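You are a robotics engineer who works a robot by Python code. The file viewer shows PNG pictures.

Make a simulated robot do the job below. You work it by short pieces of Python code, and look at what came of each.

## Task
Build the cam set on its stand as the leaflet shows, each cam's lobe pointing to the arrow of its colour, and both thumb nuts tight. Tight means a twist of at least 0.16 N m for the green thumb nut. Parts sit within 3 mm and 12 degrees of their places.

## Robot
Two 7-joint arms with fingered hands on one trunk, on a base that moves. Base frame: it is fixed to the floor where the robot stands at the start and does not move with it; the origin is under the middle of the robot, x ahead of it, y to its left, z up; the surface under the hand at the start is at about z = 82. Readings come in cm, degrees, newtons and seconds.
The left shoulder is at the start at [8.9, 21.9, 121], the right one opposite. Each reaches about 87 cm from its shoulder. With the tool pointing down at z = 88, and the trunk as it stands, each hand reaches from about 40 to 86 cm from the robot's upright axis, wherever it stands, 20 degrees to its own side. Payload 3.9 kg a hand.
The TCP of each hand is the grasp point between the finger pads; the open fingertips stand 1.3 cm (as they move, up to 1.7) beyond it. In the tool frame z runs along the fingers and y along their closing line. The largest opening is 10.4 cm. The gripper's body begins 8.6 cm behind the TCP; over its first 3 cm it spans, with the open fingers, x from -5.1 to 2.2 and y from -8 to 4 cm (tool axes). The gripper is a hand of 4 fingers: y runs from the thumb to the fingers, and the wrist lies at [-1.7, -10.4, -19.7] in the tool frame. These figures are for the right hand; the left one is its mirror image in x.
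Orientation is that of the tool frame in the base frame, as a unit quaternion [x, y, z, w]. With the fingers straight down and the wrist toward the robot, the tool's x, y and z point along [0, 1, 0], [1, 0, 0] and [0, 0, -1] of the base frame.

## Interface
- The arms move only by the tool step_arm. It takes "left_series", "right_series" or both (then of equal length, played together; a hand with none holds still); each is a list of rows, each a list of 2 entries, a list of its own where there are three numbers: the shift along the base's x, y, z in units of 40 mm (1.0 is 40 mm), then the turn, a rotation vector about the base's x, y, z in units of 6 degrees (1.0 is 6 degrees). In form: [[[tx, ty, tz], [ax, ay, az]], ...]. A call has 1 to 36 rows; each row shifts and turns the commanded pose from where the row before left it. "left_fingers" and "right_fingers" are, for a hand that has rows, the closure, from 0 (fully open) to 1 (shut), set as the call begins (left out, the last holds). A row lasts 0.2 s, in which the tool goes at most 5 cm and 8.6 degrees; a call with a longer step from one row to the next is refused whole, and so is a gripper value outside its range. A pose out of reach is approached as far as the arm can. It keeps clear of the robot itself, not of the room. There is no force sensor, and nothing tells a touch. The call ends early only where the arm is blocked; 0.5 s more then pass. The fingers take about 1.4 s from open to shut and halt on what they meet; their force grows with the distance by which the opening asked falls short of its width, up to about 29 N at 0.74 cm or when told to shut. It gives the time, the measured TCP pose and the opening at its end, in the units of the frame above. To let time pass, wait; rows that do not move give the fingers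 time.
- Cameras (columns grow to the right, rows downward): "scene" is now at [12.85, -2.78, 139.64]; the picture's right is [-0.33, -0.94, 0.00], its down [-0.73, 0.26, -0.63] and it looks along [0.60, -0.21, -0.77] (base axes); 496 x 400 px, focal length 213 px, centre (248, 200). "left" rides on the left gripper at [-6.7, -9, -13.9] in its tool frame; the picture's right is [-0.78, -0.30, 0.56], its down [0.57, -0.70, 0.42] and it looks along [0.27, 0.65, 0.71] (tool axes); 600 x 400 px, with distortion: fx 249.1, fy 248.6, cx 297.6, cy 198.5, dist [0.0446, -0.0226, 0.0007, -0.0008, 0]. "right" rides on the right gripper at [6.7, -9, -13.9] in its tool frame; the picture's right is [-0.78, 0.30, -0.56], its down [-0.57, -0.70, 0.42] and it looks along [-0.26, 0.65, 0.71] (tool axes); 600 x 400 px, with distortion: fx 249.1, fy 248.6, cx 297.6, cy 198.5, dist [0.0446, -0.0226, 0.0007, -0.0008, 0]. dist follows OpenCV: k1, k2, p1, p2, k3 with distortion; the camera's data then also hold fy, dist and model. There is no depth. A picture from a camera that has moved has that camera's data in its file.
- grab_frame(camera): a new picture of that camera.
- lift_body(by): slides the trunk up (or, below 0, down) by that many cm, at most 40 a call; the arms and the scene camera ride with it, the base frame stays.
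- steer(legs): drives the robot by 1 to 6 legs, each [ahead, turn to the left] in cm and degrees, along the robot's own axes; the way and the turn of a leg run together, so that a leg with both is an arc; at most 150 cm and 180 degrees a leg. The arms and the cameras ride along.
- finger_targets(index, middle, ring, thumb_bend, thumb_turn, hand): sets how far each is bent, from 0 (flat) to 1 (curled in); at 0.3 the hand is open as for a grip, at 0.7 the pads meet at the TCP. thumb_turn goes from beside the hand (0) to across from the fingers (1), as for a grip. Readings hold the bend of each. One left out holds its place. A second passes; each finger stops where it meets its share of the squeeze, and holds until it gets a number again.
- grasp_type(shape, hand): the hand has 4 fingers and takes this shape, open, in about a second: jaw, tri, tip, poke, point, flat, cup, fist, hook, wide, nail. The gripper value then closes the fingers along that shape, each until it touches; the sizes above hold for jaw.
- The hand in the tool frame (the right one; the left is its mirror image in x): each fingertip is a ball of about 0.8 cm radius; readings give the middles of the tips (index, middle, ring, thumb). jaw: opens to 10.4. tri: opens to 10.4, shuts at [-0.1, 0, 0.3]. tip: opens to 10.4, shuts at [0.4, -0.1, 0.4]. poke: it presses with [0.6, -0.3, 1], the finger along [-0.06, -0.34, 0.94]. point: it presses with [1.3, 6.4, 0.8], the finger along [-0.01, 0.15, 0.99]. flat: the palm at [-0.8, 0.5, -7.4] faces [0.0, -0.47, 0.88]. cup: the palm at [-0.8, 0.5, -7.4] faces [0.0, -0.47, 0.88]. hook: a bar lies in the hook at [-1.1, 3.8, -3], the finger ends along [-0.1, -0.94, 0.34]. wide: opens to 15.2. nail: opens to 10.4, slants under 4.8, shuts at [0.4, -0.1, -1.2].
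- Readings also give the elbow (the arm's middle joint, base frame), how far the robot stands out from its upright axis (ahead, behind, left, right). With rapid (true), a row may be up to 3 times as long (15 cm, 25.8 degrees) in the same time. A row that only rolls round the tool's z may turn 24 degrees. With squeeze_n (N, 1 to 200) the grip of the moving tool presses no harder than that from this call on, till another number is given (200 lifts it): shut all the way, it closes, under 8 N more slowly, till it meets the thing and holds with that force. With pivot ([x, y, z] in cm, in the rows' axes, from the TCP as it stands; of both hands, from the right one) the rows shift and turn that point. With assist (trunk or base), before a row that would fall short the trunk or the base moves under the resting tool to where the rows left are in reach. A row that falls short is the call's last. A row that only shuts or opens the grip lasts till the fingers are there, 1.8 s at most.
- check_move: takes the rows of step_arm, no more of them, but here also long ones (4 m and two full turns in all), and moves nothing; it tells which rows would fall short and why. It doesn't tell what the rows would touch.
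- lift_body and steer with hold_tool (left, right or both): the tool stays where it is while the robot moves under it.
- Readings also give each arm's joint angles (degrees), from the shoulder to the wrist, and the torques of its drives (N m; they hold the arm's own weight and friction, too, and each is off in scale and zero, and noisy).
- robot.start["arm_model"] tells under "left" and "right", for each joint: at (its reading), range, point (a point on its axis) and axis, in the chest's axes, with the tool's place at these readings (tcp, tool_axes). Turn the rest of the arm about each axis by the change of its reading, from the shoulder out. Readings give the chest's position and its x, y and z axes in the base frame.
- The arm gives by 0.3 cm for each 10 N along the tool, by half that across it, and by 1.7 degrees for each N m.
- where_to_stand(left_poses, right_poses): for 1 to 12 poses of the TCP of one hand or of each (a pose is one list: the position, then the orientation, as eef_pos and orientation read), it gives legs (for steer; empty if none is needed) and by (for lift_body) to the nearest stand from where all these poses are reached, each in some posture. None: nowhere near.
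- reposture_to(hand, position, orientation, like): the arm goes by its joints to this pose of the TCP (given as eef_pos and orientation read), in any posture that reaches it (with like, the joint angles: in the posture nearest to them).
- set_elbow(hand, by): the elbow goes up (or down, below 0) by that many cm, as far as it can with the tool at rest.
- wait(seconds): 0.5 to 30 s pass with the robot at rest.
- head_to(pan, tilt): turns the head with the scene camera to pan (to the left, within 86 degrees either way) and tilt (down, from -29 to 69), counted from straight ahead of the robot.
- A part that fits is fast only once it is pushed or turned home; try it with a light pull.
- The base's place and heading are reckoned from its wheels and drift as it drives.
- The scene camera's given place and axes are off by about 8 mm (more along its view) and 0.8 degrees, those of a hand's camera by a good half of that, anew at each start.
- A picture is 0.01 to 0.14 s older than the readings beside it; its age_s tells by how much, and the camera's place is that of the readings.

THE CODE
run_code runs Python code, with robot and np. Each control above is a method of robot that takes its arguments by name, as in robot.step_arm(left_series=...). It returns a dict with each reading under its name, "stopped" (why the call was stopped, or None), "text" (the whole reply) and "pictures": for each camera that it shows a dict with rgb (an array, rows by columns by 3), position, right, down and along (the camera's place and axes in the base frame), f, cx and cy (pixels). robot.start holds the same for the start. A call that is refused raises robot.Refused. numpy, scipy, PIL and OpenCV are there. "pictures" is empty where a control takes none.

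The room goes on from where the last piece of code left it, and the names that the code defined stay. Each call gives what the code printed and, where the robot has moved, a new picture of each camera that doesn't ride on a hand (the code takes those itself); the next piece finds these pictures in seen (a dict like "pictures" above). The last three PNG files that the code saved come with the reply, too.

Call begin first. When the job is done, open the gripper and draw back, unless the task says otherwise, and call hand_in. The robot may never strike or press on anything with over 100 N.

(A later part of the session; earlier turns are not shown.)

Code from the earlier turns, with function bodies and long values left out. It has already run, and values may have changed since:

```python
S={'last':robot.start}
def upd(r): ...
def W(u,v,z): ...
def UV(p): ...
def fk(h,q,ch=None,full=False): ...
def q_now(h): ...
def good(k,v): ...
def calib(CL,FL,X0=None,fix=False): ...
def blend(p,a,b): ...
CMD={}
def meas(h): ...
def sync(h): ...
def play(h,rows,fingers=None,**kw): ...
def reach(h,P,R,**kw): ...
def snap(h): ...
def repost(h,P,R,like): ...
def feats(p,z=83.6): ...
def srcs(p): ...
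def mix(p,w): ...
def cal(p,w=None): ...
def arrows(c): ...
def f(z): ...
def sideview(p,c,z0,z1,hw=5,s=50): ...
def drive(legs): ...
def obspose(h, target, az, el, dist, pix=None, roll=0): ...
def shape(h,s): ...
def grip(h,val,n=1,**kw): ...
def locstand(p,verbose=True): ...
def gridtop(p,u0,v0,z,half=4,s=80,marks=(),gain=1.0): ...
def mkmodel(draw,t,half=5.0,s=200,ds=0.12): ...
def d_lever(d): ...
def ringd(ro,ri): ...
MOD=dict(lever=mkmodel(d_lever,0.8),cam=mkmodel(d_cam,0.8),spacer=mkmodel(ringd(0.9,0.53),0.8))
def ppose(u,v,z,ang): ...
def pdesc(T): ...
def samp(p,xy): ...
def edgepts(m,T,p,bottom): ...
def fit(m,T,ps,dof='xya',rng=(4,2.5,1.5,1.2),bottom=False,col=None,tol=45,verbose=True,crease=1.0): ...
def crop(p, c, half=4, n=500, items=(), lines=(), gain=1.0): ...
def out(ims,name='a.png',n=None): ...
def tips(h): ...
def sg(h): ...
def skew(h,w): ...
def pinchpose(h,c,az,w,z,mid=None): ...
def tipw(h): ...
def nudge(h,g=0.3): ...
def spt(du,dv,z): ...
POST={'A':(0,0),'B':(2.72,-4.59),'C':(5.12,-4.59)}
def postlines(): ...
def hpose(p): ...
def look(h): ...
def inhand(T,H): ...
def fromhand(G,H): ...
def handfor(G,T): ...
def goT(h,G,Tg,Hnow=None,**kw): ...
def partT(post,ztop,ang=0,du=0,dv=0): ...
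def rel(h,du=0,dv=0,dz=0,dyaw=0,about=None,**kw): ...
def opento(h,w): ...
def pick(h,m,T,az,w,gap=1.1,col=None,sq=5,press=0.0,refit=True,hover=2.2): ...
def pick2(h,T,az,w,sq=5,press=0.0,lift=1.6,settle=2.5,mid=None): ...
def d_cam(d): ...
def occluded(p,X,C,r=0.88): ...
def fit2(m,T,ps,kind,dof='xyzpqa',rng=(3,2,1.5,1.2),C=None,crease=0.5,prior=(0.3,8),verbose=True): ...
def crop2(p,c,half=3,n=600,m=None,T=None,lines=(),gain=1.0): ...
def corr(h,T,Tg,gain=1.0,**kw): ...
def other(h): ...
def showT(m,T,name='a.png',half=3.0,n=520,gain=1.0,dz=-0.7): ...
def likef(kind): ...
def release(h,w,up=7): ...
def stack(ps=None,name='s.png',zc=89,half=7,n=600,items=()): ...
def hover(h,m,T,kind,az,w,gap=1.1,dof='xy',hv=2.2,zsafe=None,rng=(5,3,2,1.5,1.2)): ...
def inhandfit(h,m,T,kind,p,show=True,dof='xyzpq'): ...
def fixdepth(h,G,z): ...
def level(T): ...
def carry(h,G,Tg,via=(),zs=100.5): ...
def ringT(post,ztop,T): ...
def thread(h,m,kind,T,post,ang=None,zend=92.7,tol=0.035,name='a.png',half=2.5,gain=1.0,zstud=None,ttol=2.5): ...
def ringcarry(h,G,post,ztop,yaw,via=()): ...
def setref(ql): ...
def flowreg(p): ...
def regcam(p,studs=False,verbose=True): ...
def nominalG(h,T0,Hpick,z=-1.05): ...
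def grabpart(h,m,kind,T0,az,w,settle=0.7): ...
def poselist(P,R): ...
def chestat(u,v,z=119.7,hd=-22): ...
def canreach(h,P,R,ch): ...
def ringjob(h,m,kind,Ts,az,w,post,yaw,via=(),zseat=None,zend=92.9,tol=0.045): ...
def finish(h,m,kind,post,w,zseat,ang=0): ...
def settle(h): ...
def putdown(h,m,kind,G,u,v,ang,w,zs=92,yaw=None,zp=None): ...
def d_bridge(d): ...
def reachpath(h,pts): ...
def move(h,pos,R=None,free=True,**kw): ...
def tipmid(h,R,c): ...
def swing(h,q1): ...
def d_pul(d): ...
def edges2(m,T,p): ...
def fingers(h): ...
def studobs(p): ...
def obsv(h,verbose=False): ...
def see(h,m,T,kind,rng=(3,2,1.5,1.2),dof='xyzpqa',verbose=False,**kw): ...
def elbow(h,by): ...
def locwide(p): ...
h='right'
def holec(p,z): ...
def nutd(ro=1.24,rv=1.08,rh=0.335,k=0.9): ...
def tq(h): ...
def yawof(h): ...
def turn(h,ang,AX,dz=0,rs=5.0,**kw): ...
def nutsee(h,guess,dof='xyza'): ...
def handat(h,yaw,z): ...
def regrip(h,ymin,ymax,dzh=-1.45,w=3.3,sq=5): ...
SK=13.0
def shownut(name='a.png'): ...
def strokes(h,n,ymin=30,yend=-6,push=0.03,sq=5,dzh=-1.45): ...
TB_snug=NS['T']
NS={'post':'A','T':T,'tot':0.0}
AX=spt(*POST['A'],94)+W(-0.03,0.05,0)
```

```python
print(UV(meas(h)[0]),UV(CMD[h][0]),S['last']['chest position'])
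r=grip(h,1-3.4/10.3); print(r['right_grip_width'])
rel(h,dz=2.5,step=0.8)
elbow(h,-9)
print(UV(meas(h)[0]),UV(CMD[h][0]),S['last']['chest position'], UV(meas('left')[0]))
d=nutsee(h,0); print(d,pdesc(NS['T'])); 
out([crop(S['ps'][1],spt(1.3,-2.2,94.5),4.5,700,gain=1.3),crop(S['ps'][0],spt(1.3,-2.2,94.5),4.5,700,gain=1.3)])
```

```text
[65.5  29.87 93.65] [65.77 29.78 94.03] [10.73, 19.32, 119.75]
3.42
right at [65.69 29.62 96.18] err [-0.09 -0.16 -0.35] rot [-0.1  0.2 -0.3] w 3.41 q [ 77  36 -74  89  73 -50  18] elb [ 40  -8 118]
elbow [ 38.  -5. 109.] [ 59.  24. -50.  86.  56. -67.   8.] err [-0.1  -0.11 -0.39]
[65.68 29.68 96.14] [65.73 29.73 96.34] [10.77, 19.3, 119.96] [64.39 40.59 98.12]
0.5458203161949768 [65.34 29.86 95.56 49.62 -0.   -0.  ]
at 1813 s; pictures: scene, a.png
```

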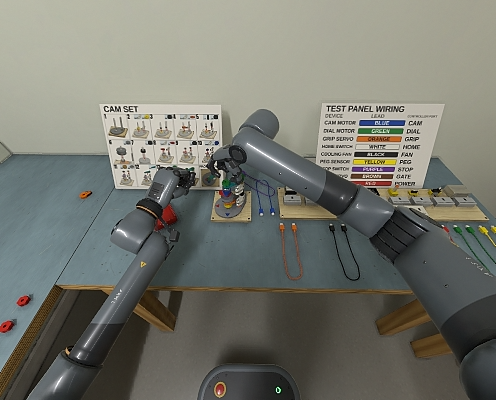

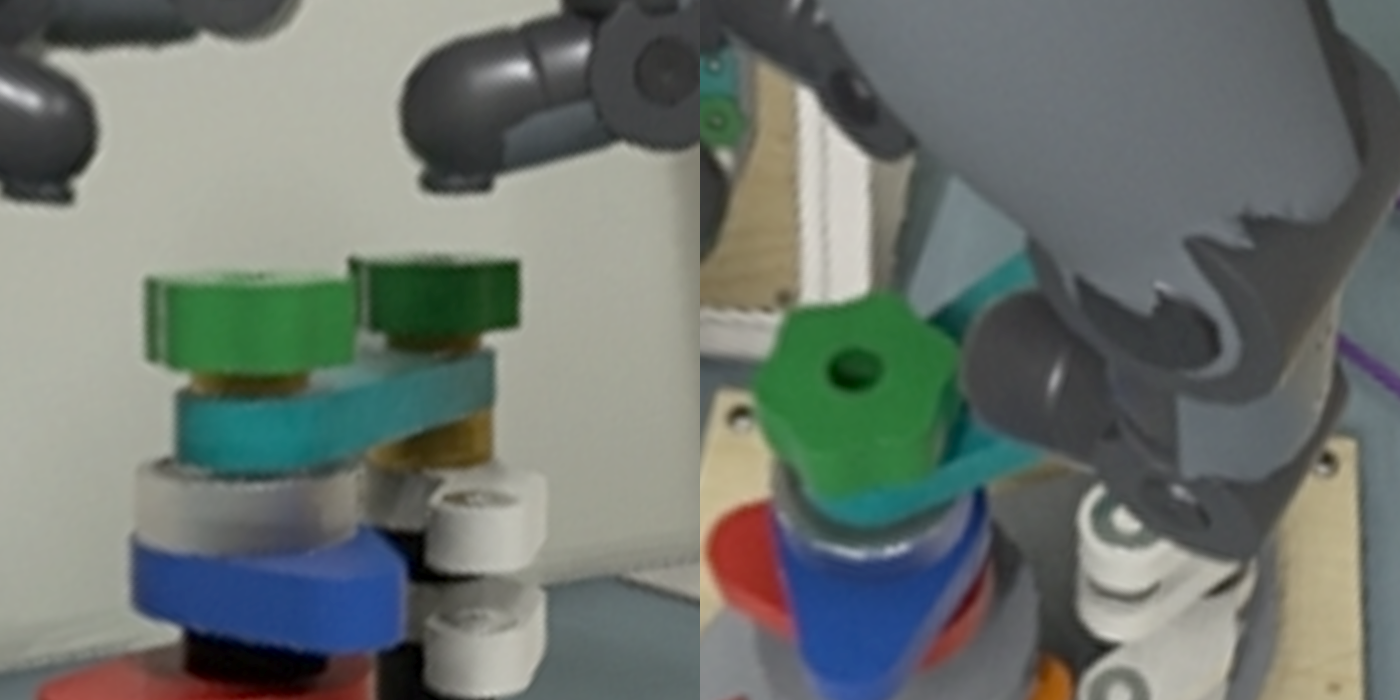

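```python
sync(h)
P,R=handat(h,yawof(h),96.0); move(h,P,R,step=0.5)
P,R=handat(h,yawof(h),94.9); move(h,P,R,step=0.5)
strokes(h,6,ymin=32,yend=2,dzh=-1.5,sq=7); shownut(); print(q_now(h),UV(S['last']['right_elbow']),UV(meas(h)[0]-CMD[h][0]))
```

```text
right at [65.75 29.79 96.  ] err [-0.03  0.01 -0.  ] rot [-0.1 -0.2  0. ] w 3.41 q [ 59  24 -50  86  56 -66   9] elb [ 38  -5 109]
right at [65.85 29.82 94.89] err [ 0.08  0.04 -0.01] rot [-0.  -0.3  0. ] w 3.41 q [ 58  24 -51  86  55 -65   8] elb [ 38  -5 108]
yaw 67 w 2.02 2.06 d -1.1 of -22 [-20, -19, -19] tot -1864 [65.32 29.89 95.57]
yaw 67 w 1.89 1.77 d 1.4 of -22 [-17, -21, -21] tot -1921 [65.37 29.89 95.54]
yaw 70 w 1.74 1.71 d -1.1 of -17 [-13, -18, -15, -15] tot -1982 [65.33 29.89 95.55]
yaw 69 w 1.94 1.83 d -2.1 of -17 [-13, -16, -5] tot -2018 [65.34 29.88 95.5 ]
RESISTS
[ 56.3  20.6 -55.6  89.3  30.2 -75.5  50.8] [ 36.62  -3.56 106.26] [ 0.05  0.02 -0.04]
at 1856 s; pictures: scene, a.png
```

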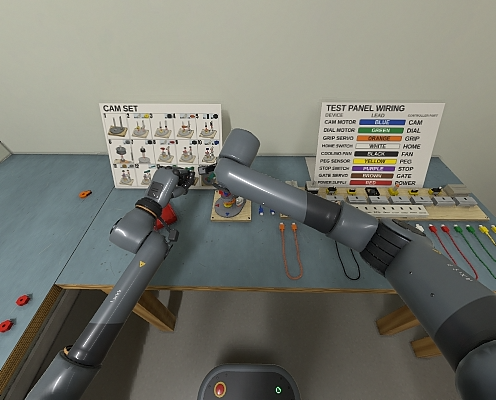

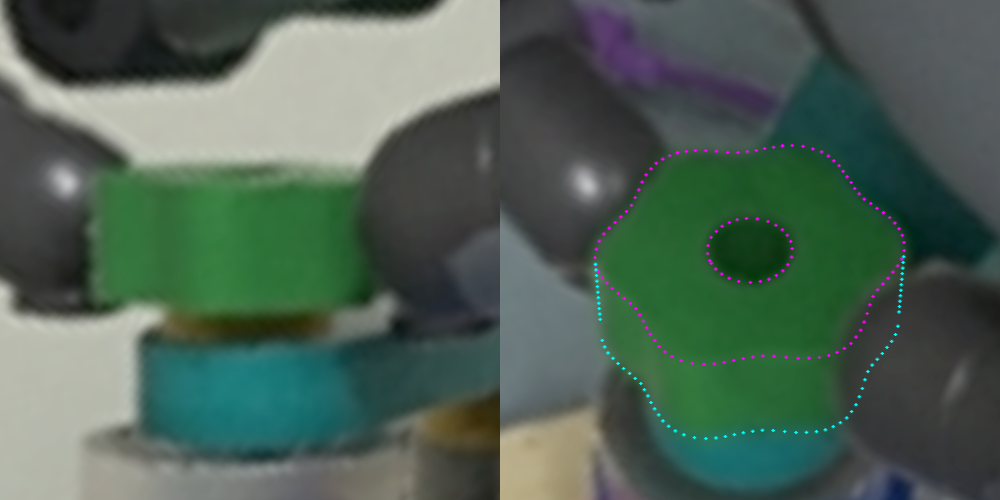

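```python
def tqavg(h,n=12):
    L=[]
    for i in range(n):
        r=upd(robot.wait(seconds=0.5)); L.append(tq(h))
    return np.array(L)
def jac(h,at):
    P,A,pts,axs=fk(h,q_now(h),full=True)
    return np.vstack([np.cross(axs,(at-pts)/100).T,axs.T])   # 6x7
L=tqavg(h,10); print(L); print(L.mean(0),L.std(0))
J=jac(h,NS['T'][0]); print(J.round(3))
r=robot.grab_frame(camera='right'); print([k for k in r.keys()])
```

```text
[[16.27  1.41  7.88  3.63 -1.01  0.44  0.01]
 [15.94  1.89  7.61  3.96 -1.16  0.45  0.15]
 [16.39  1.59  7.45  3.54 -1.17  0.43  0.08]
 [16.52  1.13  7.28  3.66 -1.14  0.46  0.08]
 [16.52  1.36  7.75  4.34 -1.17  0.49  0.09]
 [16.13  1.34  7.66  3.84 -1.19  0.49  0.04]
 [16.19  1.3   7.61  3.68 -1.18  0.51  0.04]
 [15.85  1.43  7.38  3.99 -1.15  0.48  0.02]
 [16.13  1.82  7.25  3.84 -1.18  0.5   0.03]
 [16.22  1.12  8.19  3.84 -1.21  0.5   0.09]]
[16.22  1.44  7.61  3.83 -1.16  0.47  0.06] [0.21 0.25 0.27 0.22 0.05 0.03 0.04]
[[ 0.21  0.07  0.17 -0.12 -0.1   0.11  0.02]
 [ 0.09 -0.64 -0.14  0.36  0.13  0.15  0.03]
 [ 0.53 -0.03  0.36  0.24 -0.12  0.08  0.01]
 [-0.35 -0.61  0.69  0.28  0.68  0.58  0.6 ]
 [-0.89 -0.02 -0.51 -0.47  0.72 -0.66 -0.03]
 [ 0.3  -0.8  -0.51  0.84  0.17  0.47 -0.8 ]]
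['stopped', 'text', 'taken', 'pictures']
at 1861 s; pictures: scene
```

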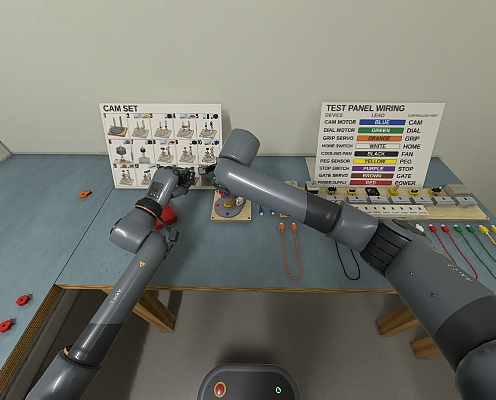

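```python
def tighten(h,sq,steps=6,da=-5,ymin=25,dzh=-1.5,n=5,lead=0):
    y=regrip(h,ymin+lead,ymin+lead+59,dzh=dzh,sq=sq)
    upd(robot.wait(seconds=1.0))
    d0=nutsee(h,0); t0=tqavg(h,n).mean(0); a0=NS['tot']
    print('yaw',round(y),'w',S['last'][h+'_grip_width'],'d0',round(d0,1),'nut',pdesc(NS['T'])[:4],'tq',t0[4:],tips(h))
    for j in range(steps):
        turn(h,da,AX); t=tqavg(h,n).mean(0); d=nutsee(h,da*0.3)
        J=jac(h,NS['T'][0]); er=np.degrees((meas(h)[1]*CMD[h][1].inv()).as_rotvec())
        print('  hand',da*(j+1),'nut',round(NS['tot']-a0,1),'z',round(NS['T'][0][2],2),'w',S['last'][h+'_grip_width'],'tq567',t[4:],'lag',er.round(2),tips(h))
    tl=tqavg(h,12).mean(0); a1=NS['tot']; shownut()
    grip(h,1-3.3/10.3); upd(robot.wait(seconds=0.5)); tu=tqavg(h,12).mean(0); d=nutsee(h,0)
    dt=tl-tu; sig=np.array([.25,.25,.25,.25,.05,.04,.04]); J=jac(h,NS['T'][0])
    w=np.linalg.lstsq(np.vstack([J.T/sig[:,None],np.diag([.01,.01,.01,1/.1,1/.1,0])]),np.r_[dt/sig,np.zeros(6)],rcond=None)[0]
    print('released: nut',round(NS['tot']-a0,1),'dtq',dt,'wrench',w,'Tz from j7',dt[6]/J[5,6])
tighten(h,15)
```

```text
yaw 33 w 1.78 d0 -0.1 nut [  65.35   29.87   95.48 -164.33] tq [-1.78  0.36 -0.03] (array([ 0.82,  1.4 , -1.22]), array([-0.1 , -1.91, -1.27]))
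  hand -5 nut -0.7 z 95.49 w 1.72 tq567 [-1.81  0.27 -0.02] lag [-0.2  -0.06  0.14] (array([ 0.82,  1.4 , -1.22]), array([ 0.02, -1.93, -1.25]))
  hand -10 nut -5.2 z 95.5 w 1.77 tq567 [-1.87  0.2  -0.04] lag [-0.15 -0.21  0.31] (array([ 0.82,  1.4 , -1.22]), array([ 0.02, -1.93, -1.25]))
  hand -15 nut -9.4 z 95.5 w 1.71 tq567 [-2.04 -0.09 -0.05] lag [-0.11 -0.09  0.46] (array([ 0.86,  1.41, -1.08]), array([ 0.1 , -1.86, -1.32]))
  hand -20 nut -12.7 z 95.5 w 1.72 tq567 [-2.04 -0.08 -0.05] lag [-0.17 -0.27  0.26] (array([ 0.82,  1.43, -1.22]), array([ 0.01, -1.93, -1.29]))
  hand -25 nut -11.4 z 95.51 w 1.73 tq567 [-1.84 -0.18 -0.06] lag [-0.19 -0.1   0.17] (array([ 0.82,  1.43, -1.22]), array([ 0.01, -1.93, -1.29]))
  hand -30 nut -13.2 z 95.5 w 1.72 tq567 [-1.58  0.17  0.01] lag [-0.11 -0.14  0.2 ] (array([ 0.82,  1.43, -1.22]), array([ 0.01, -1.93, -1.29]))
released: nut -13.2 dtq [-0.33  0.44  0.02 -0.36 -0.06 -0.1   0.01] wrench [ 0.33 -0.63 -0.5  -0.   -0.01 -0.03] Tz from j7 -0.015675899923513623
at 1903 s; pictures: scene, a.png
```

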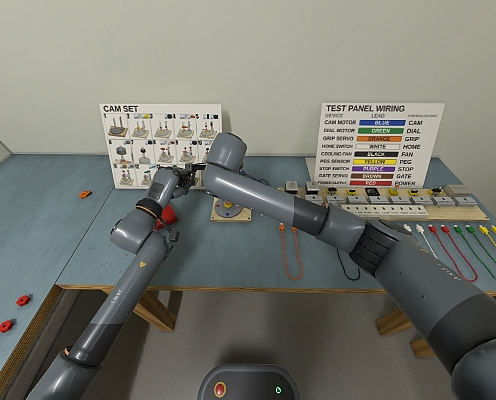

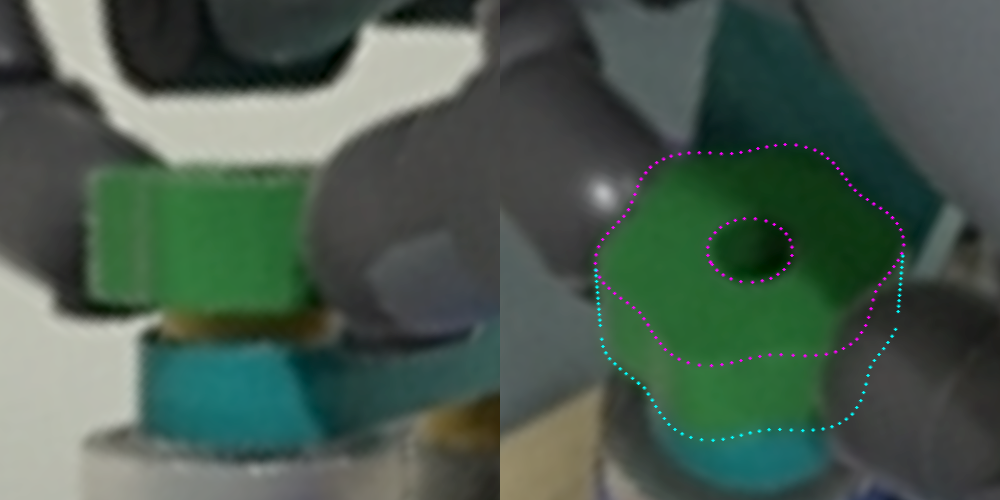

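```python
def stroke_log(h,y,steps,da,n=6,seeit=True):
    L=[];a0=NS['tot']
    for j in range(steps):
        turn(h,da,AX); t=tqavg(h,n).mean(0); er=np.degrees((meas(h)[1]*CMD[h][1].inv()).as_rotvec()); ep=meas(h)[0]-CMD[h][0]
        if seeit: nutsee(h,da*0.3)
        L.append(dict(t=t,er=er,ep=ep,nut=NS['tot']-a0,w=S['last'][h+'_grip_width'],J=jac(h,NS['T'][0]),z=NS['T'][0][2]))
    return L
def tighten2(h,sq,y,z,steps=7,da=-5,wopen=3.3):
    P,R=handat(h,yawof(h),z); move(h,P,R,step=0.3,free=False,quiet=True)
    turn(h,y+4-yawof(h),AX,rs=8); turn(h,-4,AX)
    B=stroke_log(h,y,steps,da,seeit=False)
    turn(h,y+4-yawof(h),AX,rs=8); turn(h,-4,AX)
    grip(h,1.0,squeeze_n=sq); upd(robot.wait(seconds=1.5)); d0=nutsee(h,0); print('gripped w',S['last'][h+'_grip_width'],'d0',round(d0,1),pdesc(NS['T'])[:4],S['last'][h+'_fingertips'])
    L=stroke_log(h,y,steps,da); shownut()
    sig=np.array([.5,.5,.5,.5,.08,.06,.03])
    for j,(b,l) in enumerate(zip(B,L)):
        dt=l['t']-b['t']; J=l['J']
        w=np.linalg.lstsq(np.vstack([J.T/sig[:,None],np.diag([.05,.05,.05,1/.1,1/.1,0])]),np.r_[dt/sig,np.zeros(6)],rcond=None)[0]
        print(da*(j+1),'nut',round(l['nut'],1),'z',round(l['z'],2),'w',l['w'],'base7',b['t'][6].round(2),'dt',dt,'lag',(l['er']-b['er']).round(2),'F',w[:3].round(1),'T',w[3:],'j7',round(dt[6]/J[5,6],2))
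    grip(h,1-wopen/10.3); d=nutsee(h,0); print('released',round(d,1),pdesc(NS['T'])[:4])
    return B,L
def valley(ymin): return ymin+(pdesc(NS['T'])[3]+30-SK-ymin)%60
y=valley(25); print(y)
B,L=tighten2(h,200,y,93.98)
```

```text
79.50248840426443
gripped w 1.72 d0 7.8 [  65.37   29.88   95.49 -169.73] [[0.76, 1.34, -1.28], [-1.08, -0.39, -5.8], [-3.04, -0.44, -6.52], [-0.08, -1.86, -1.34]]
-5 nut -3.1 z 95.49 w 1.66 base7 0.0 dt [ 1.6   0.13  1.03 -0.11 -0.2   0.46  0.05] lag [-0.02 -0.04 -0.01] F [1.7 0.1 2. ] T [ 0.    0.01 -0.05] j7 -0.06
-10 nut -6.1 z 95.49 w 1.57 base7 0.01 dt [ 0.48 -0.89  0.44  0.17  0.1   0.36  0.08] lag [ 0.06 -0.13  0.19] F [1.2 1.5 0.3] T [ 0.01  0.01 -0.05] j7 -0.11
-15 nut -12.7 z 95.5 w 1.56 base7 -0.02 dt [ 0.76 -0.5   0.54  0.3   0.08  0.33  0.13] lag [-0.   -0.29  0.19] F [0.7 1.1 1. ] T [ 0.01  0.   -0.1 ] j7 -0.17
-20 nut -17.5 z 95.52 w 1.56 base7 -0.01 dt [ 1.02 -0.56  0.73  0.33 -0.11  0.35  0.13] lag [-0.2  -0.16  0.19] F [1.  0.8 1.4] T [-0.03 -0.   -0.13] j7 -0.17
-25 nut -21.9 z 95.52 w 1.57 base7 0.01 dt [ 1.07 -0.8   0.71  0.17 -0.03  0.57  0.15] lag [-0.11 -0.39  0.31] F [2.2 1.7 0.8] T [ 0.02  0.01 -0.09] j7 -0.19
-30 nut -26.4 z 95.52 w 1.55 base7 -0.03 dt [ 1.22 -0.1   1.12  0.14 -0.21  0.41  0.19] lag [-0.06 -0.46  0.33] F [1.4 0.5 1.8] T [ 0.01  0.   -0.17] j7 -0.23
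-35 nut -31.2 z 95.51 w 1.54 base7 -0.04 dt [ 1.07 -0.88  0.53  0.48 -0.13  0.59  0.2 ] lag [-0.18 -0.27  0.18] F [2.5 1.9 0.8] T [-0.01 -0.01 -0.16] j7 -0.25
released 1.2 [ 65.33  29.87  95.51 160.2 ]
at 1964 s; pictures: scene, a.png
```

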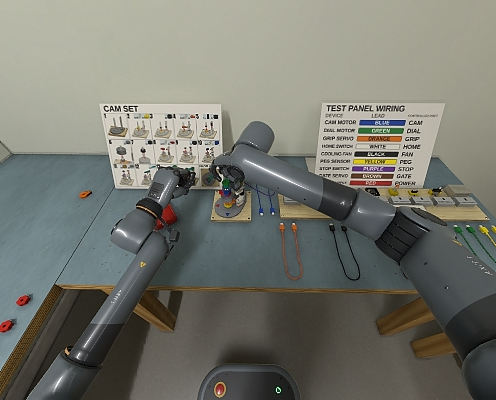

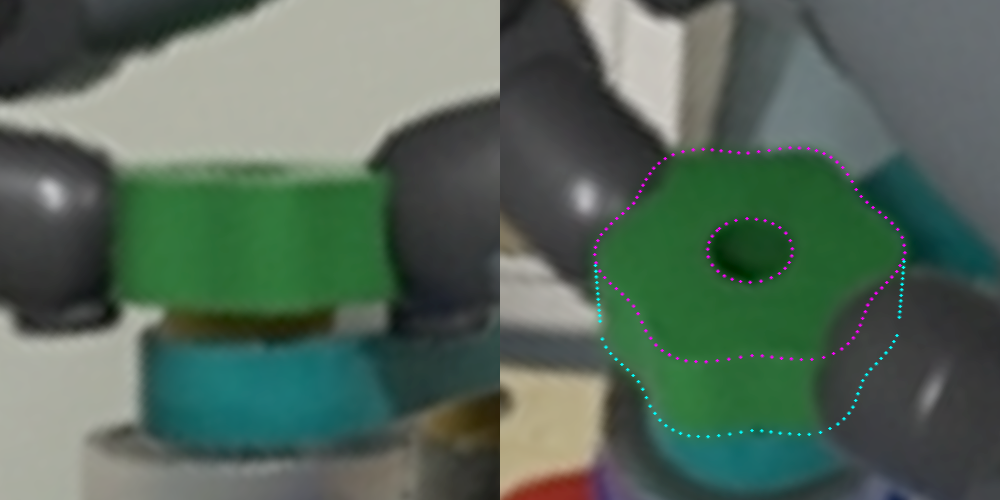

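```python
def tighten3(h,sq,y,z,steps=8,da=-5,wopen=3.3,target=0.32):
    P,R=handat(h,yawof(h),z); move(h,P,R,step=0.3,free=False,quiet=True)
    turn(h,y+4-yawof(h),AX,rs=8); turn(h,-4,AX)
    B=stroke_log(h,y,steps,da,seeit=False)
    turn(h,y+4-yawof(h),AX,rs=8); turn(h,-4,AX)
    nutsee(h,0); aS=NS['tot']
    grip(h,1.0,squeeze_n=sq); upd(robot.wait(seconds=1.5)); d0=nutsee(h,0); print('gripped w',S['last'][h+'_grip_width'],'d0',round(d0,1),pdesc(NS['T'])[:4],tips(h))
    sig=np.array([.5,.5,.5,.5,.08,.06,.03]); last=NS['tot']; stuck=0
    for j,b in enumerate(B):
        l=stroke_log(h,y,1,da,n=8)[0]; dt=l['t']-b['t']; J=l['J']
        w=np.linalg.lstsq(np.vstack([J.T/sig[:,None],np.diag([.05,.05,.05,1/.1,1/.1,0])]),np.r_[dt/sig,np.zeros(6)],rcond=None)[0]
        print(da*(j+1),'nut',round(NS['tot']-aS,1),'z',round(l['z'],2),'w',l['w'],'dt',dt,'lag',(l['er']-b['er']).round(2),'F',w[:3].round(1),'T',w[3:],'j7',round(dt[6]/J[5,6],2))
        stuck=stuck+1 if l['nut']>-1.5 else 0
        if min(-w[5],-dt[6]/J[5,6])>target or stuck>=3: break
    shownut()
    grip(h,1-wopen/10.3); d=nutsee(h,0); print('released',round(d,1),'net',round(NS['tot']-aS,1),pdesc(NS['T'])[:4])
y=valley(25)-3; print(y)
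tighten3(h,200,y,93.98,steps=9)
```

```text
54.197308006765155
gripped w 1.7 d0 3.5 [ 65.31  29.86  95.53 163.25] (array([ 0.77,  1.38, -1.25]), array([-0.06, -1.93, -1.26]))
-5 nut 3.1 z 95.53 w 1.53 dt [ 1.44  0.91  1.25 -0.6  -0.58  0.27 -0.01] lag [ 0.33 -0.2   0.05] F [ 2.2 -1.3  1.9] T [-0.01  0.   -0.01] j7 0.02
-10 nut -1.2 z 95.53 w 1.5 dt [ 1.59  0.12  1.15 -0.19 -0.32  0.25  0.15] lag [-0.01 -0.19  0.11] F [ 0.9 -0.2  2.3] T [-0.01  0.01 -0.16] j7 -0.19
-15 nut -5.7 z 95.53 w 1.51 dt [ 0.47 -1.04  0.51  0.44  0.03  0.43  0.18] lag [ 0.09 -0.4   0.28] F [1.4 1.9 0.4] T [ 0.01 -0.   -0.13] j7 -0.22
-20 nut -11.0 z 95.52 w 1.45 dt [ 0.89 -0.46  0.71  0.   -0.22  0.37  0.19] lag [ 0.29 -0.64  0.12] F [2.1 1.  0.8] T [-0.01  0.   -0.17] j7 -0.24
-25 nut -14.0 z 95.52 w 1.44 dt [ 0.42 -0.56  0.38 -0.04 -0.04  0.21  0.16] lag [ 0.23 -0.38  0.58] F [1.1 0.9 0.2] T [-0.    0.01 -0.16] j7 -0.21
-30 nut -19.1 z 95.53 w 1.47 dt [-0.04  0.29  0.29 -0.62 -0.1  -0.07  0.17] lag [-0.08 -0.4   0.16] F [ 0.8 -0.2 -0.3] T [ 0.    0.01 -0.21] j7 -0.22
-35 nut -23.3 z 95.51 w 1.47 dt [ 0.01 -0.03  0.15 -0.37  0.02 -0.07  0.15] lag [-0.1  -0.26  0.15] F [ 0.2  0.1 -0.2] T [ 0.    0.01 -0.18] j7 -0.19
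-40 nut -29.3 z 95.52 w 1.47 dt [ 0.2   0.32  0.52 -0.48 -0.14  0.    0.2 ] lag [-0.03 -0.33  0.31] F [ 1.2 -0.1  0. ] T [ 0.01  0.01 -0.21] j7 -0.25
-45 nut -36.1 z 95.52 w 1.48 dt [ 0.3   0.16  0.54 -0.44 -0.1   0.11  0.19] lag [ 0.24 -0.11  0.13] F [ 1.6  0.2 -0.1] T [ 0.02  0.02 -0.18] j7 -0.24
released 5.8 net -30.3 [ 65.3   29.88  95.51 129.44]
at 2049 s; pictures: scene, a.png
```

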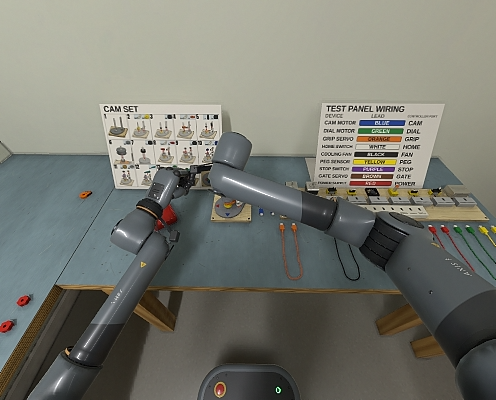

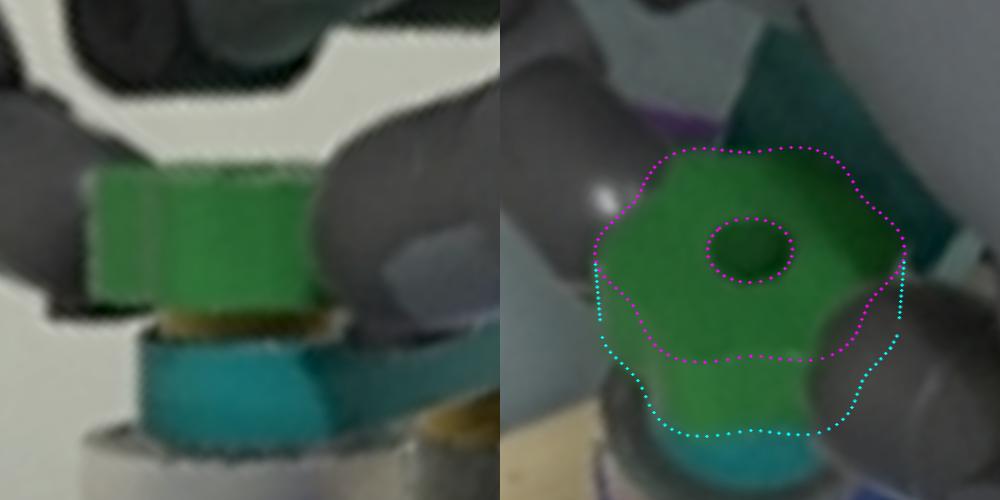

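```python
rel(h,dz=3,step=1,quiet=True); turn(h,30-yawof(h),AX,rs=8)
d=nutsee(h,0); print(d,pdesc(NS['T']))
out([crop(S['ps'][1],spt(1.3,-2.2,91),6.5,750,gain=1.3),crop(S['ps'][0],spt(0,-1,91),6.5,750,gain=1.3)])
for kind,z,ang in (('blue',92.4,180),('red',90.4,90)):
    Tc=fit2(MOD['cam'],partT('A',z,ang),S['ps'],kind,'za',(4,3,2,1.5),C=fingers(h),prior=(0.3,20))
```

```text
-1.0888957532449979 [ 65.36  29.84  95.5  128.35   0.    -0.  ]
fit [ 65.34  29.86  92.57 179.26   0.     0.  ] n [56, 52] med 0.33
fit [65.34 29.86 90.19 69.58  0.    0.  ] n [24, 68] med 0.31
at 2051 s; pictures: scene, a.png
```

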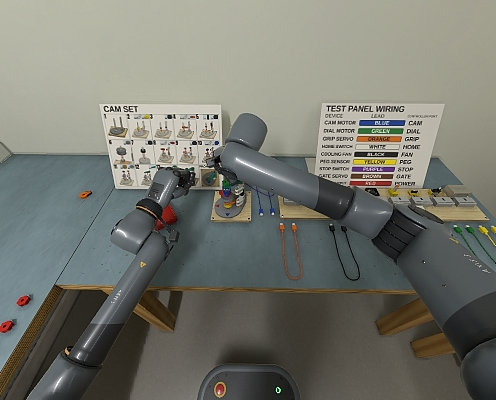

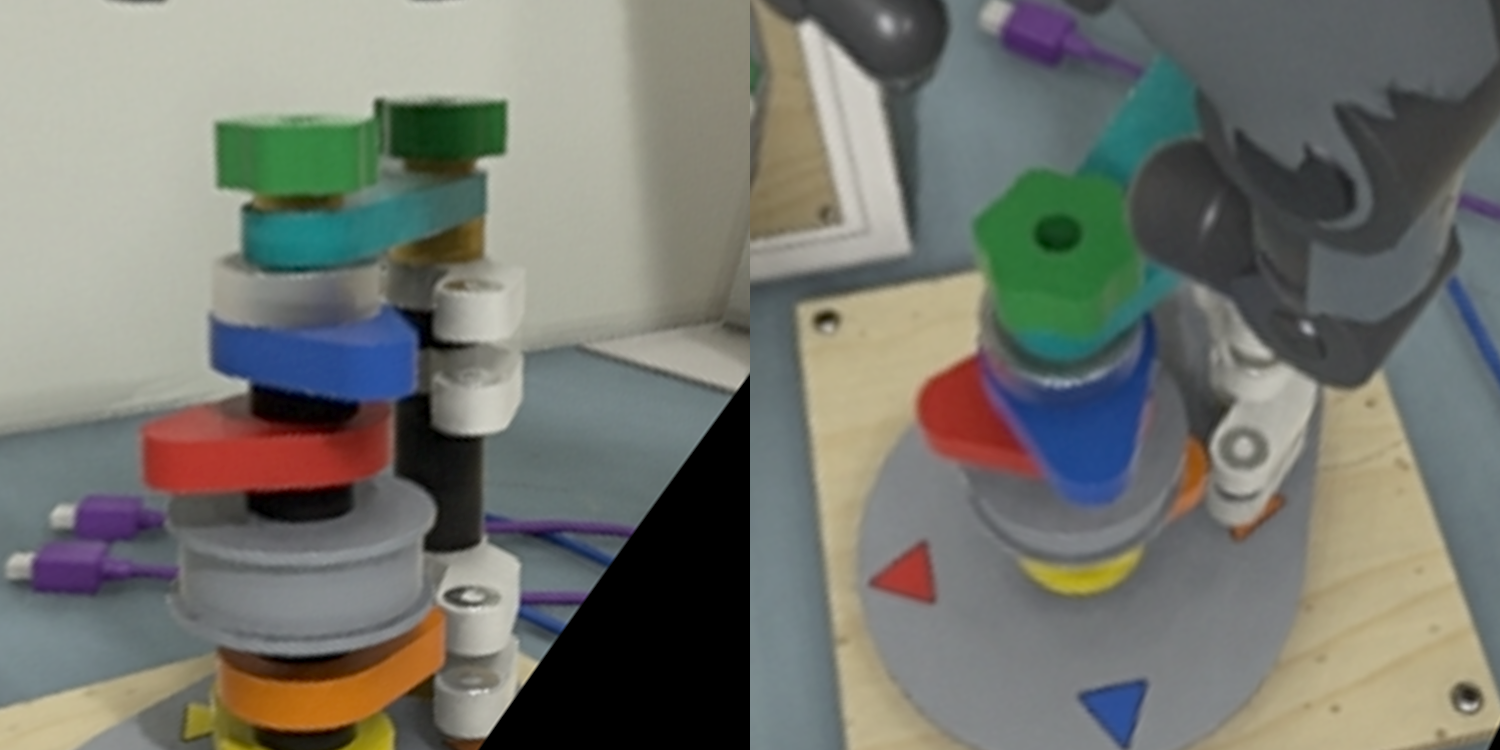

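```python
y=valley(45)-3; print(y)
turn(h,y-yawof(h),AX,rs=8)
tighten3(h,200,y,93.98,steps=9,da=-6,target=0.3)
```

```text
82.34676952093534
gripped w 1.61 d0 0.7 [ 65.36  29.87  95.52 127.77] (array([ 0.81,  1.33, -1.2 ]), array([-0.02, -1.9 , -1.34]))
-6 nut -0.9 z 95.52 w 1.52 dt [ 0.63  0.15  0.48 -0.45 -0.25  0.37  0.04] lag [ 0.32 -0.31  0.48] F [2.1 0.  0.2] T [-0.    0.01 -0.08] j7 -0.06
-12 nut -3.2 z 95.52 w 1.52 dt [ 0.47 -0.6   0.26  0.21  0.09  0.5   0.22] lag [-0.29 -0.11  0.62] F [1.7 1.8 0. ] T [ 0.02 -0.   -0.23] j7 -0.28
-18 nut -11.0 z 95.52 w 1.52 dt [ 0.77 -1.33  0.39  0.57  0.13  0.61  0.28] lag [ 0.11 -0.45  0.41] F [1.9 2.6 0.3] T [-0.01 -0.   -0.26] j7 -0.35
-24 nut -16.7 z 95.51 w 1.47 dt [ 0.66 -1.02  0.68  0.13  0.02  0.67  0.29] lag [ 0.39 -0.4   0.42] F [2.7 2.4 0.1] T [ 0.02  0.   -0.27] j7 -0.37
-30 nut -21.6 z 95.5 w 1.45 dt [ 0.96 -1.06  0.54  0.23  0.03  0.6   0.32] lag [ 0.24 -0.61  0.52] F [2.2 2.4 0.4] T [ 0.01  0.01 -0.3 ] j7 -0.41
-36 nut -27.0 z 95.49 w 1.44 dt [ 0.74 -1.39  0.46  0.54  0.18  0.54  0.38] lag [0.47 0.04 0.09] F [1.4 2.9 0.5] T [ 0.02  0.01 -0.34] j7 -0.48
released 0.4 net -26.6 [ 65.33  29.86  95.49 100.46]
at 2127 s; pictures: scene, a.png
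```

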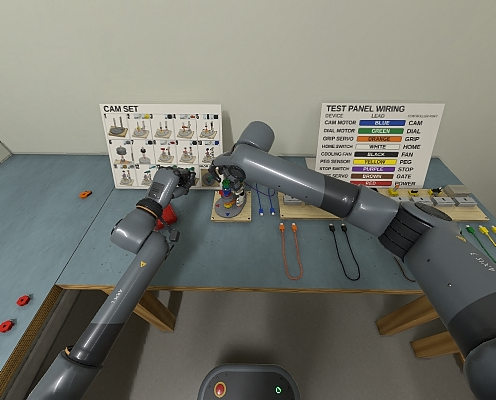

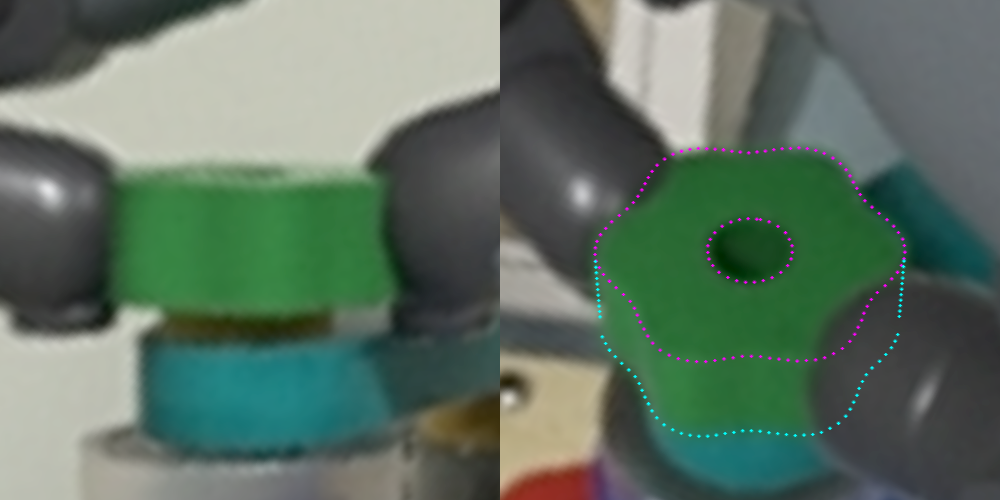

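```python
TA_tight=NS['T']
rel(h,dz=3,step=1,quiet=True)
print(UV(S['last']['right_elbow']))
AX=spt(*POST['B'],94)+W(0.02,0.05,0); NS={'post':'B','T':TB_snug,'tot':0.0}
P,R=handat(h,55,97); move(h,P,R,step=1.5)
d=nutsee(h,0); print('B moved',d,pdesc(NS['T']))
y=valley(16)-3; print(y)
P,R=handat(h,y,95.3); move(h,P,R,step=0.8)
tighten3(h,200,y,94.02,steps=9,da=-6,target=0.3)
```

```text
[ 37.91  -6.58 110.84]
right at [68.67 25.14 96.86] err [ 0.1  -0.04 -0.14] rot [ 0.2 -0.   0.2] w 3.34 q [ 64  32 -53  84  68 -62   2] elb [ 38  -8 112]
B moved -1.8838931797379246 [ 68.14  25.22  95.53 163.03   0.     0.  ]
57.0264276405388
right at [68.52 25.31 95.35] err [-0.05  0.11  0.05] rot [ 0.  -0.1 -0.1] w 3.34 q [ 63  31 -54  82  68 -61  -1] elb [ 38  -8 111]
gripped w 1.58 d0 3.1 [ 68.15  25.24  95.49 168.21] (array([ 0.8 ,  1.36, -1.24]), array([-0.11, -1.89, -1.3 ]))
-6 nut -0.1 z 95.5 w 1.51 dt [ 1.44  2.29  1.68 -1.6  -1.1   0.52 -0.03] lag [-0.05 -0.23  0.35] F [ 5.3 -3.   1.2] T [-0.01 -0.01 -0.07] j7 0.03
-12 nut -5.1 z 95.52 w 1.49 dt [ 1.53  2.45  1.64 -2.23 -1.17  0.28 -0.02] lag [-0.08 -0.3   0.13] F [ 5.1 -3.7  1.1] T [-0.02  0.01 -0.09] j7 0.03
-18 nut -15.3 z 95.52 w 1.46 dt [ 1.09  2.39  1.55 -2.08 -0.99  0.15  0.02] lag [ 0.   -0.34 -0.15] F [ 4.5 -3.4  0.8] T [ 0.    0.01 -0.1 ] j7 -0.02
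-24 nut -17.5 z 95.52 w 1.45 dt [ 0.75  3.29  1.59 -2.59 -1.1  -0.22 -0.05] lag [-0.14 -0.21  0.15] F [ 3.6 -5.   0.8] T [ 0.    0.01 -0.07] j7 0.07
-30 nut -23.8 z 95.52 w 1.43 dt [ 0.49  2.87  0.94 -2.32 -0.85 -0.49 -0.02] lag [-0.07 -0.21  0.1 ] F [ 1.7 -4.6  0.6] T [-0.02  0.01 -0.12] j7 0.03
-36 nut -31.2 z 95.52 w 1.45 dt [ 1.2   3.2   1.67 -2.13 -1.08 -0.4   0.  ] lag [-0.39 -0.12  0.47] F [ 2.2 -4.9  2. ] T [-0.02  0.01 -0.12] j7 -0.01
-42 nut -36.7 z 95.52 w 1.44 dt [ 0.54  2.53  1.04 -1.86 -0.81 -0.48 -0.  ] lag [ 0.11 -0.26  0.02] F [ 1.4 -4.1  1.1] T [-0.03  0.   -0.11] j7 0.0
-48 nut -42.1 z 95.54 w 1.41 dt [ 0.5   4.06  1.26 -2.85 -1.08 -0.69  0.05] lag [ 0.16 -0.24  0.39] F [ 2.7 -6.   0.7] T [-0.01  0.01 -0.17] j7 -0.06
-54 nut -47.6 z 95.55 w 1.41 dt [ 0.04  3.65  1.07 -2.46 -0.8  -0.83  0.03] lag [-0.1  -0.49  0.74] F [ 0.9 -5.5  0.7] T [ 0.    0.01 -0.15] j7 -0.04
released 2.2 net -45.4 [ 68.14  25.26  95.51 119.68]
at 2220 s; pictures: scene, a.png
```

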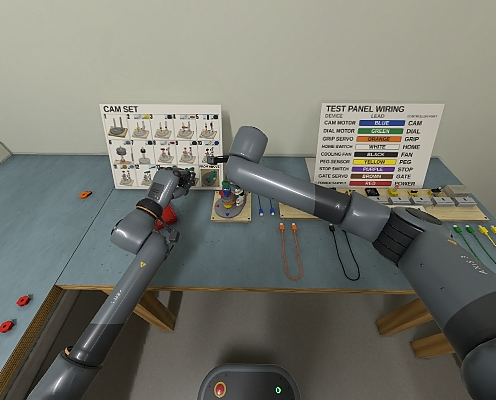

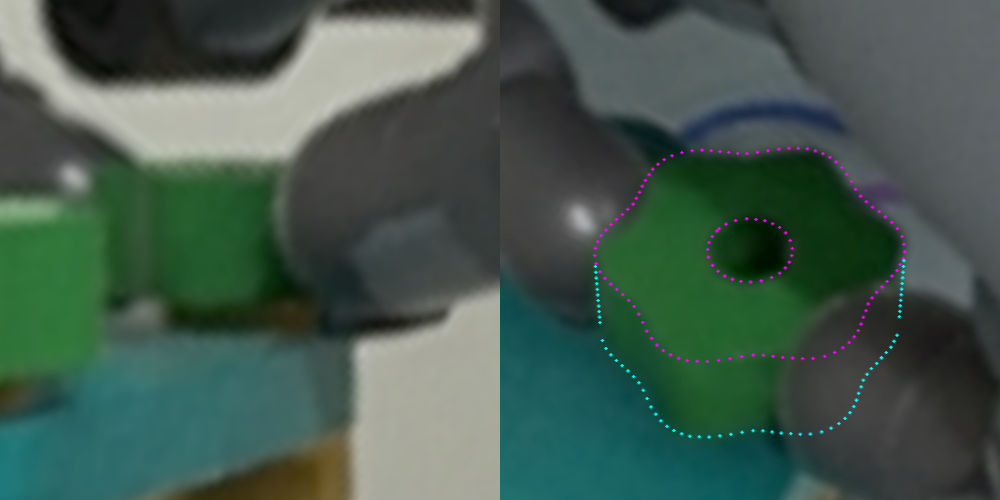

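```python
AX=AX+np.array([-0.05,0.1,0])
y=valley(25)-4; print(y)
tighten3(h,200,y,94.02,steps=11,da=-6,target=0.3)
```

```text
72.6828610888791
gripped w 1.64 d0 2.5 [ 68.17  25.24  95.51 122.12] (array([ 0.71,  1.28, -1.16]), array([-0.05, -1.92, -1.23]))
-6 nut 1.0 z 95.5 w 1.52 dt [ 0.51 -0.91  0.31 -0.03  0.08  0.43  0.03] lag [-0.   -0.21 -0.11] F [ 1.9  1.4 -0.2] T [0.02 0.01 0.  ] j7 -0.04
-12 nut -0.1 z 95.49 w 1.51 dt [ 0.8  -1.11  0.62  0.43  0.11  0.53  0.18] lag [ 0.09 -0.35  0.41] F [1.8 2.  0.5] T [ 0.    0.   -0.16] j7 -0.23
-18 nut -7.1 z 95.5 w 1.45 dt [ 0.73 -1.74  0.74  0.59  0.22  0.7   0.27] lag [ 0.03 -0.23 -0.07] F [2.4 3.1 0.1] T [ 0.02  0.   -0.2 ] j7 -0.33
-24 nut -15.1 z 95.51 w 1.46 dt [ 0.2  -1.33  0.06  0.37  0.26  0.33  0.24] lag [ 0.15 -0.45  0.06] F [ 0.9  2.3 -0.4] T [ 0.01  0.01 -0.2 ] j7 -0.3
-30 nut -20.3 z 95.51 w 1.45 dt [ 0.15 -1.81  0.26  0.92  0.33  0.35  0.26] lag [-0.03 -0.33  0.22] F [0.2 2.8 0.1] T [-0.    0.   -0.21] j7 -0.33
-36 nut -24.0 z 95.52 w 1.42 dt [ 0.12 -0.54  0.23 -0.13  0.04  0.18  0.23] lag [-0.06 -0.22 -0.05] F [ 1.1  1.1 -0.3] T [ 0.    0.01 -0.24] j7 -0.29
-42 nut -28.0 z 95.51 w 1.4 dt [-0.22 -0.63 -0.01  0.07  0.14  0.16  0.23] lag [-0.32 -0.27  0.35] F [ 0.9  1.3 -0.7] T [ 0.01  0.   -0.23] j7 -0.28
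-48 nut -33.6 z 95.51 w 1.39 dt [ 0.51 -0.67  0.29 -0.05  0.07  0.27  0.28] lag [ 0.03 -0.42  0.18] F [ 1.4  1.5 -0. ] T [ 0.02  0.02 -0.26] j7 -0.35
-54 nut -37.7 z 95.54 w 1.4 dt [ 0.99 -1.24  0.68  0.29  0.07  0.48  0.37] lag [0.56 0.02 0.69] F [1.8 2.5 0.5] T [ 0.02  0.02 -0.33] j7 -0.46
released 0.6 net -37.1 [68.11 25.26 95.53 82.53]
at 2317 s; pictures: scene, a.png
```

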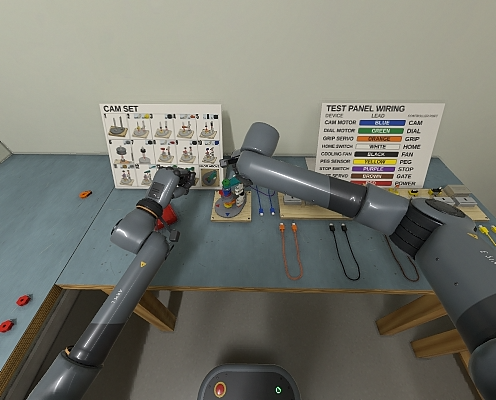

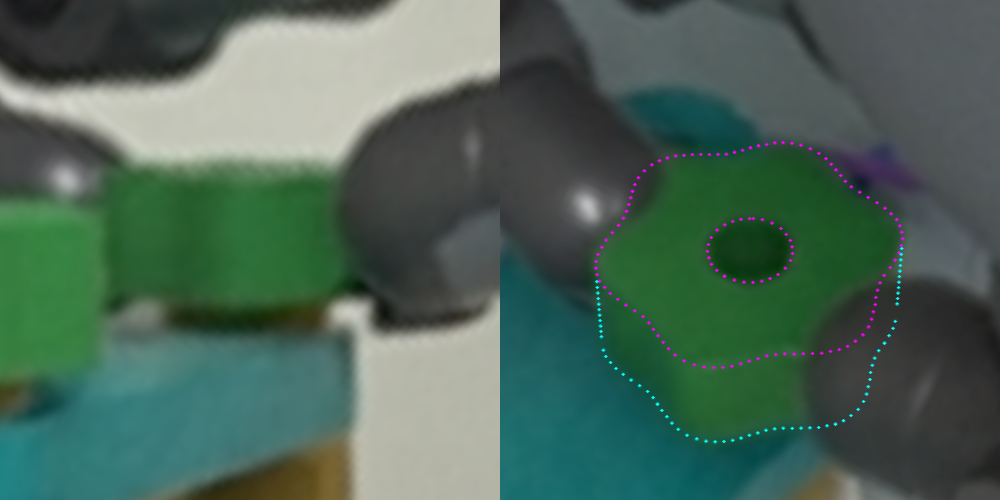

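```python
TB_tight=NS['T']
def checknut(h,y,z,steps=6,da=-4,lim=-4):
    P,R=handat(h,yawof(h),z); move(h,P,R,step=0.3,free=False,quiet=True)
    turn(h,y+4-yawof(h),AX,rs=8); turn(h,-4,AX)
    B=stroke_log(h,y,steps,da,n=8,seeit=False)
    turn(h,y+4-yawof(h),AX,rs=8); turn(h,-4,AX)
    nutsee(h,0); aS=NS['tot']
    grip(h,1.0,squeeze_n=200); upd(robot.wait(seconds=1.5)); d0=nutsee(h,0); print('gripped w',S['last'][h+'_grip_width'],'d0',round(d0,1))
    sig=np.array([.5,.5,.5,.5,.08,.06,.03])
    for j,b in enumerate(B):
        l=stroke_log(h,y,1,da,n=10)[0]; dt=l['t']-b['t']; J=l['J']
        w=np.linalg.lstsq(np.vstack([J.T/sig[:,None],np.diag([.05,.05,.05,1/.1,1/.1,0])]),np.r_[dt/sig,np.zeros(6)],rcond=None)[0]
        print(da*(j+1),'nut',round(NS['tot']-aS,1),'w',l['w'],'dt',dt,'lag',(l['er']-b['er']).round(2),'F',w[:3].round(1),'T',w[3:],'j7',round(dt[6]/J[5,6],2))
        if NS['tot']-aS<lim: break
    grip(h,1-3.3/10.3); d=nutsee(h,0); print('released',round(d,1),'net',round(NS['tot']-aS,1),pdesc(NS['T'])[:4]); shownut()
rel(h,dz=3,step=1,quiet=True)
print(UV(S['last']['right_elbow']))
if S['last']['right_elbow'][2]>110: elbow(h,-5)
AX=spt(*POST['A'],94)+W(-0.03,0.05,0)+np.array([-0.03,-0.03,0]); NS={'post':'A','T':TA_tight,'tot':0.0}
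P,R=handat(h,54,97); move(h,P,R,step=1.5)
d=nutsee(h,0); print('A moved',d,pdesc(NS['T']))
y=valley(25)-3; print(y)
P,R=handat(h,y,95.3); move(h,P,R,step=0.8)
checknut(h,y,93.98,steps=7)
```

```text
[ 38.46  -7.76 111.66]
elbow [ 37.  -5. 107.] [ 55.  22. -47.  89.  33. -78.  42.] err [ 0.02  0.03 -0.15]
right at [65.83 29.8  96.9 ] err [ 0.08  0.06 -0.1 ] rot [-0.1 -0.1  0. ] w 3.34 q [ 58  22 -46  86  54 -70   7] elb [ 37  -4 108]
A moved 0.33651587081951106 [ 65.34  29.86  95.48 100.8    0.    -0.  ]
54.801066390528206
right at [65.65 29.88 95.32] err [-0.11  0.13  0.02] rot [-0.  -0.  -0.3] w 3.34 q [ 57  22 -47  86  54 -68   6] elb [ 37  -4 107]
gripped w 1.65 d0 0.5
-4 nut 0.5 w 1.54 dt [ 1.09  1.92  1.25 -0.63 -0.7  -0.1  -0.03] lag [ 0.2  -0.22 -0.27] F [ 0.4 -3.1  2.2] T [-0.02  0.   -0.06] j7 0.03
-8 nut -0.5 w 1.51 dt [ 1.1   1.95  1.39 -0.8  -0.67 -0.15  0.06] lag [ 0.17 -0.39  0.26] F [ 0.2 -3.1  2.3] T [-0.    0.01 -0.15] j7 -0.07
-12 nut -3.8 w 1.5 dt [ 1.08  1.84  1.48 -0.64 -0.72 -0.08  0.17] lag [ 0.15 -0.41  0.22] F [ 0.7 -2.7  2.3] T [-0.    0.   -0.28] j7 -0.22
-16 nut -9.0 w 1.48 dt [ 0.92  1.94  1.35 -0.56 -0.67 -0.17  0.19] lag [ 0.22 -0.24  0.52] F [ 0.2 -2.7  2.2] T [ 0.  -0.  -0.3] j7 -0.24
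released 1.1 net -8.0 [65.34 29.86 95.46 92.34]
at 2387 s; pictures: scene, a.png
```

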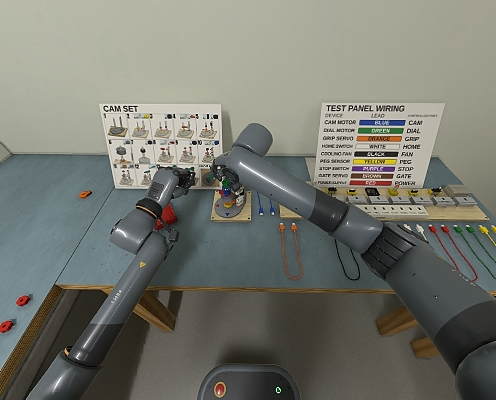

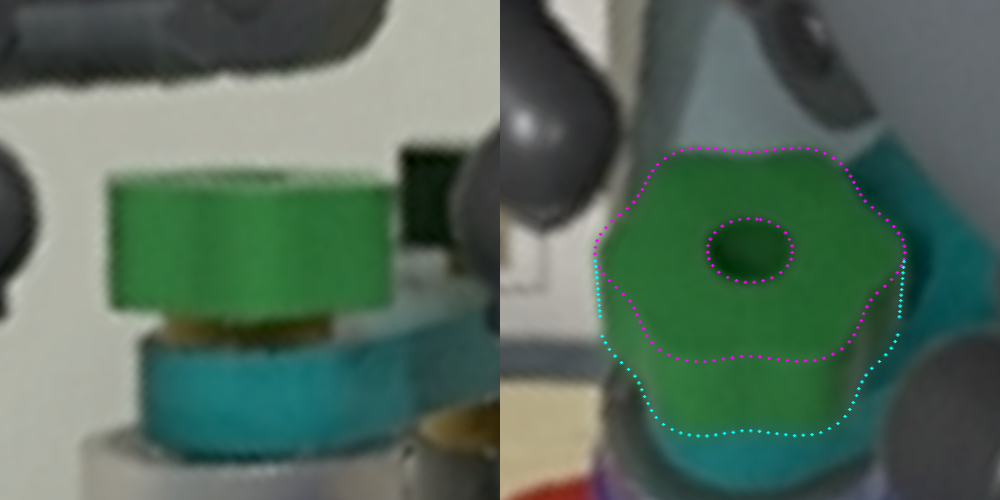

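```python
TA_tight=NS['T']
rel(h,dz=3,step=1,quiet=True)
AX=spt(*POST['B'],94)+W(0.02,0.05,0)+np.array([-0.07,0.07,0]); NS={'post':'B','T':TB_tight,'tot':0.0}
P,R=handat(h,38,97); move(h,P,R,step=1.5)
d=nutsee(h,0); print('B moved',d,pdesc(NS['T']))
y=valley(22)-3; print(y)
P,R=handat(h,y,95.3); move(h,P,R,step=0.8)
checknut(h,y,94.02,steps=7,lim=-7)
```

```text
right at [68.4  25.07 97.12] err [-0.02 -0.02  0.12] rot [ 0.2 -0.   0.1] w 3.37 q [ 56  25 -45  88  46 -71  21] elb [ 37  -6 107]
B moved -2.0231251610844936 [68.15 25.23 95.48 80.51  0.   -0.  ]
34.50507127849497
right at [68.4  25.13 95.3 ] err [-0.01  0.07 -0.  ] rot [ 0.1 -0.  -0. ] w 3.37 q [ 54  24 -46  88  42 -70  25] elb [ 36  -6 107]
gripped w 1.77 d0 1.5
-4 nut 1.7 w 1.7 dt [ 0.55  1.21  0.7  -0.48 -0.43 -0.07 -0.05] lag [-0.11 -0.21  0.03] F [ 0.6 -1.9  1. ] T [-0.    0.    0.01] j7 0.06
-8 nut 1.3 w 1.59 dt [ 0.57  1.12  0.99 -0.45 -0.53 -0.08  0.02] lag [-0.1  -0.31  0.23] F [ 0.6 -2.   1.3] T [-0.02 -0.   -0.08] j7 -0.03
-12 nut 1.2 w 1.56 dt [-0.59  1.67  0.51 -1.27 -0.28 -0.55  0.05] lag [-0.05 -0.13  0.19] F [-0.9 -2.6 -0.3] T [ 0.01  0.01 -0.16] j7 -0.06
-16 nut -1.9 w 1.56 dt [-0.68  2.15  0.53 -1.29 -0.39 -0.51  0.12] lag [ 0.01 -0.2   0.34] F [ 0.  -2.9 -0.6] T [ 0.02  0.   -0.24] j7 -0.15
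-20 nut -6.4 w 1.55 dt [-0.44  2.02  0.71 -1.23 -0.42 -0.51  0.15] lag [-0.04 -0.27  0.07] F [-0.  -2.8 -0.1] T [ 0.01  0.   -0.26] j7 -0.18
-24 nut -10.1 w 1.56 dt [ 0.18  1.95  1.18 -0.8  -0.6  -0.41  0.2 ] lag [-0.09 -0.29  0.47] F [ 0.1 -2.7  1.1] T [ 0.01 -0.   -0.31] j7 -0.25
released 0.7 net -9.4 [68.12 25.27 95.51 71.45]
at 2466 s; pictures: scene, a.png
```

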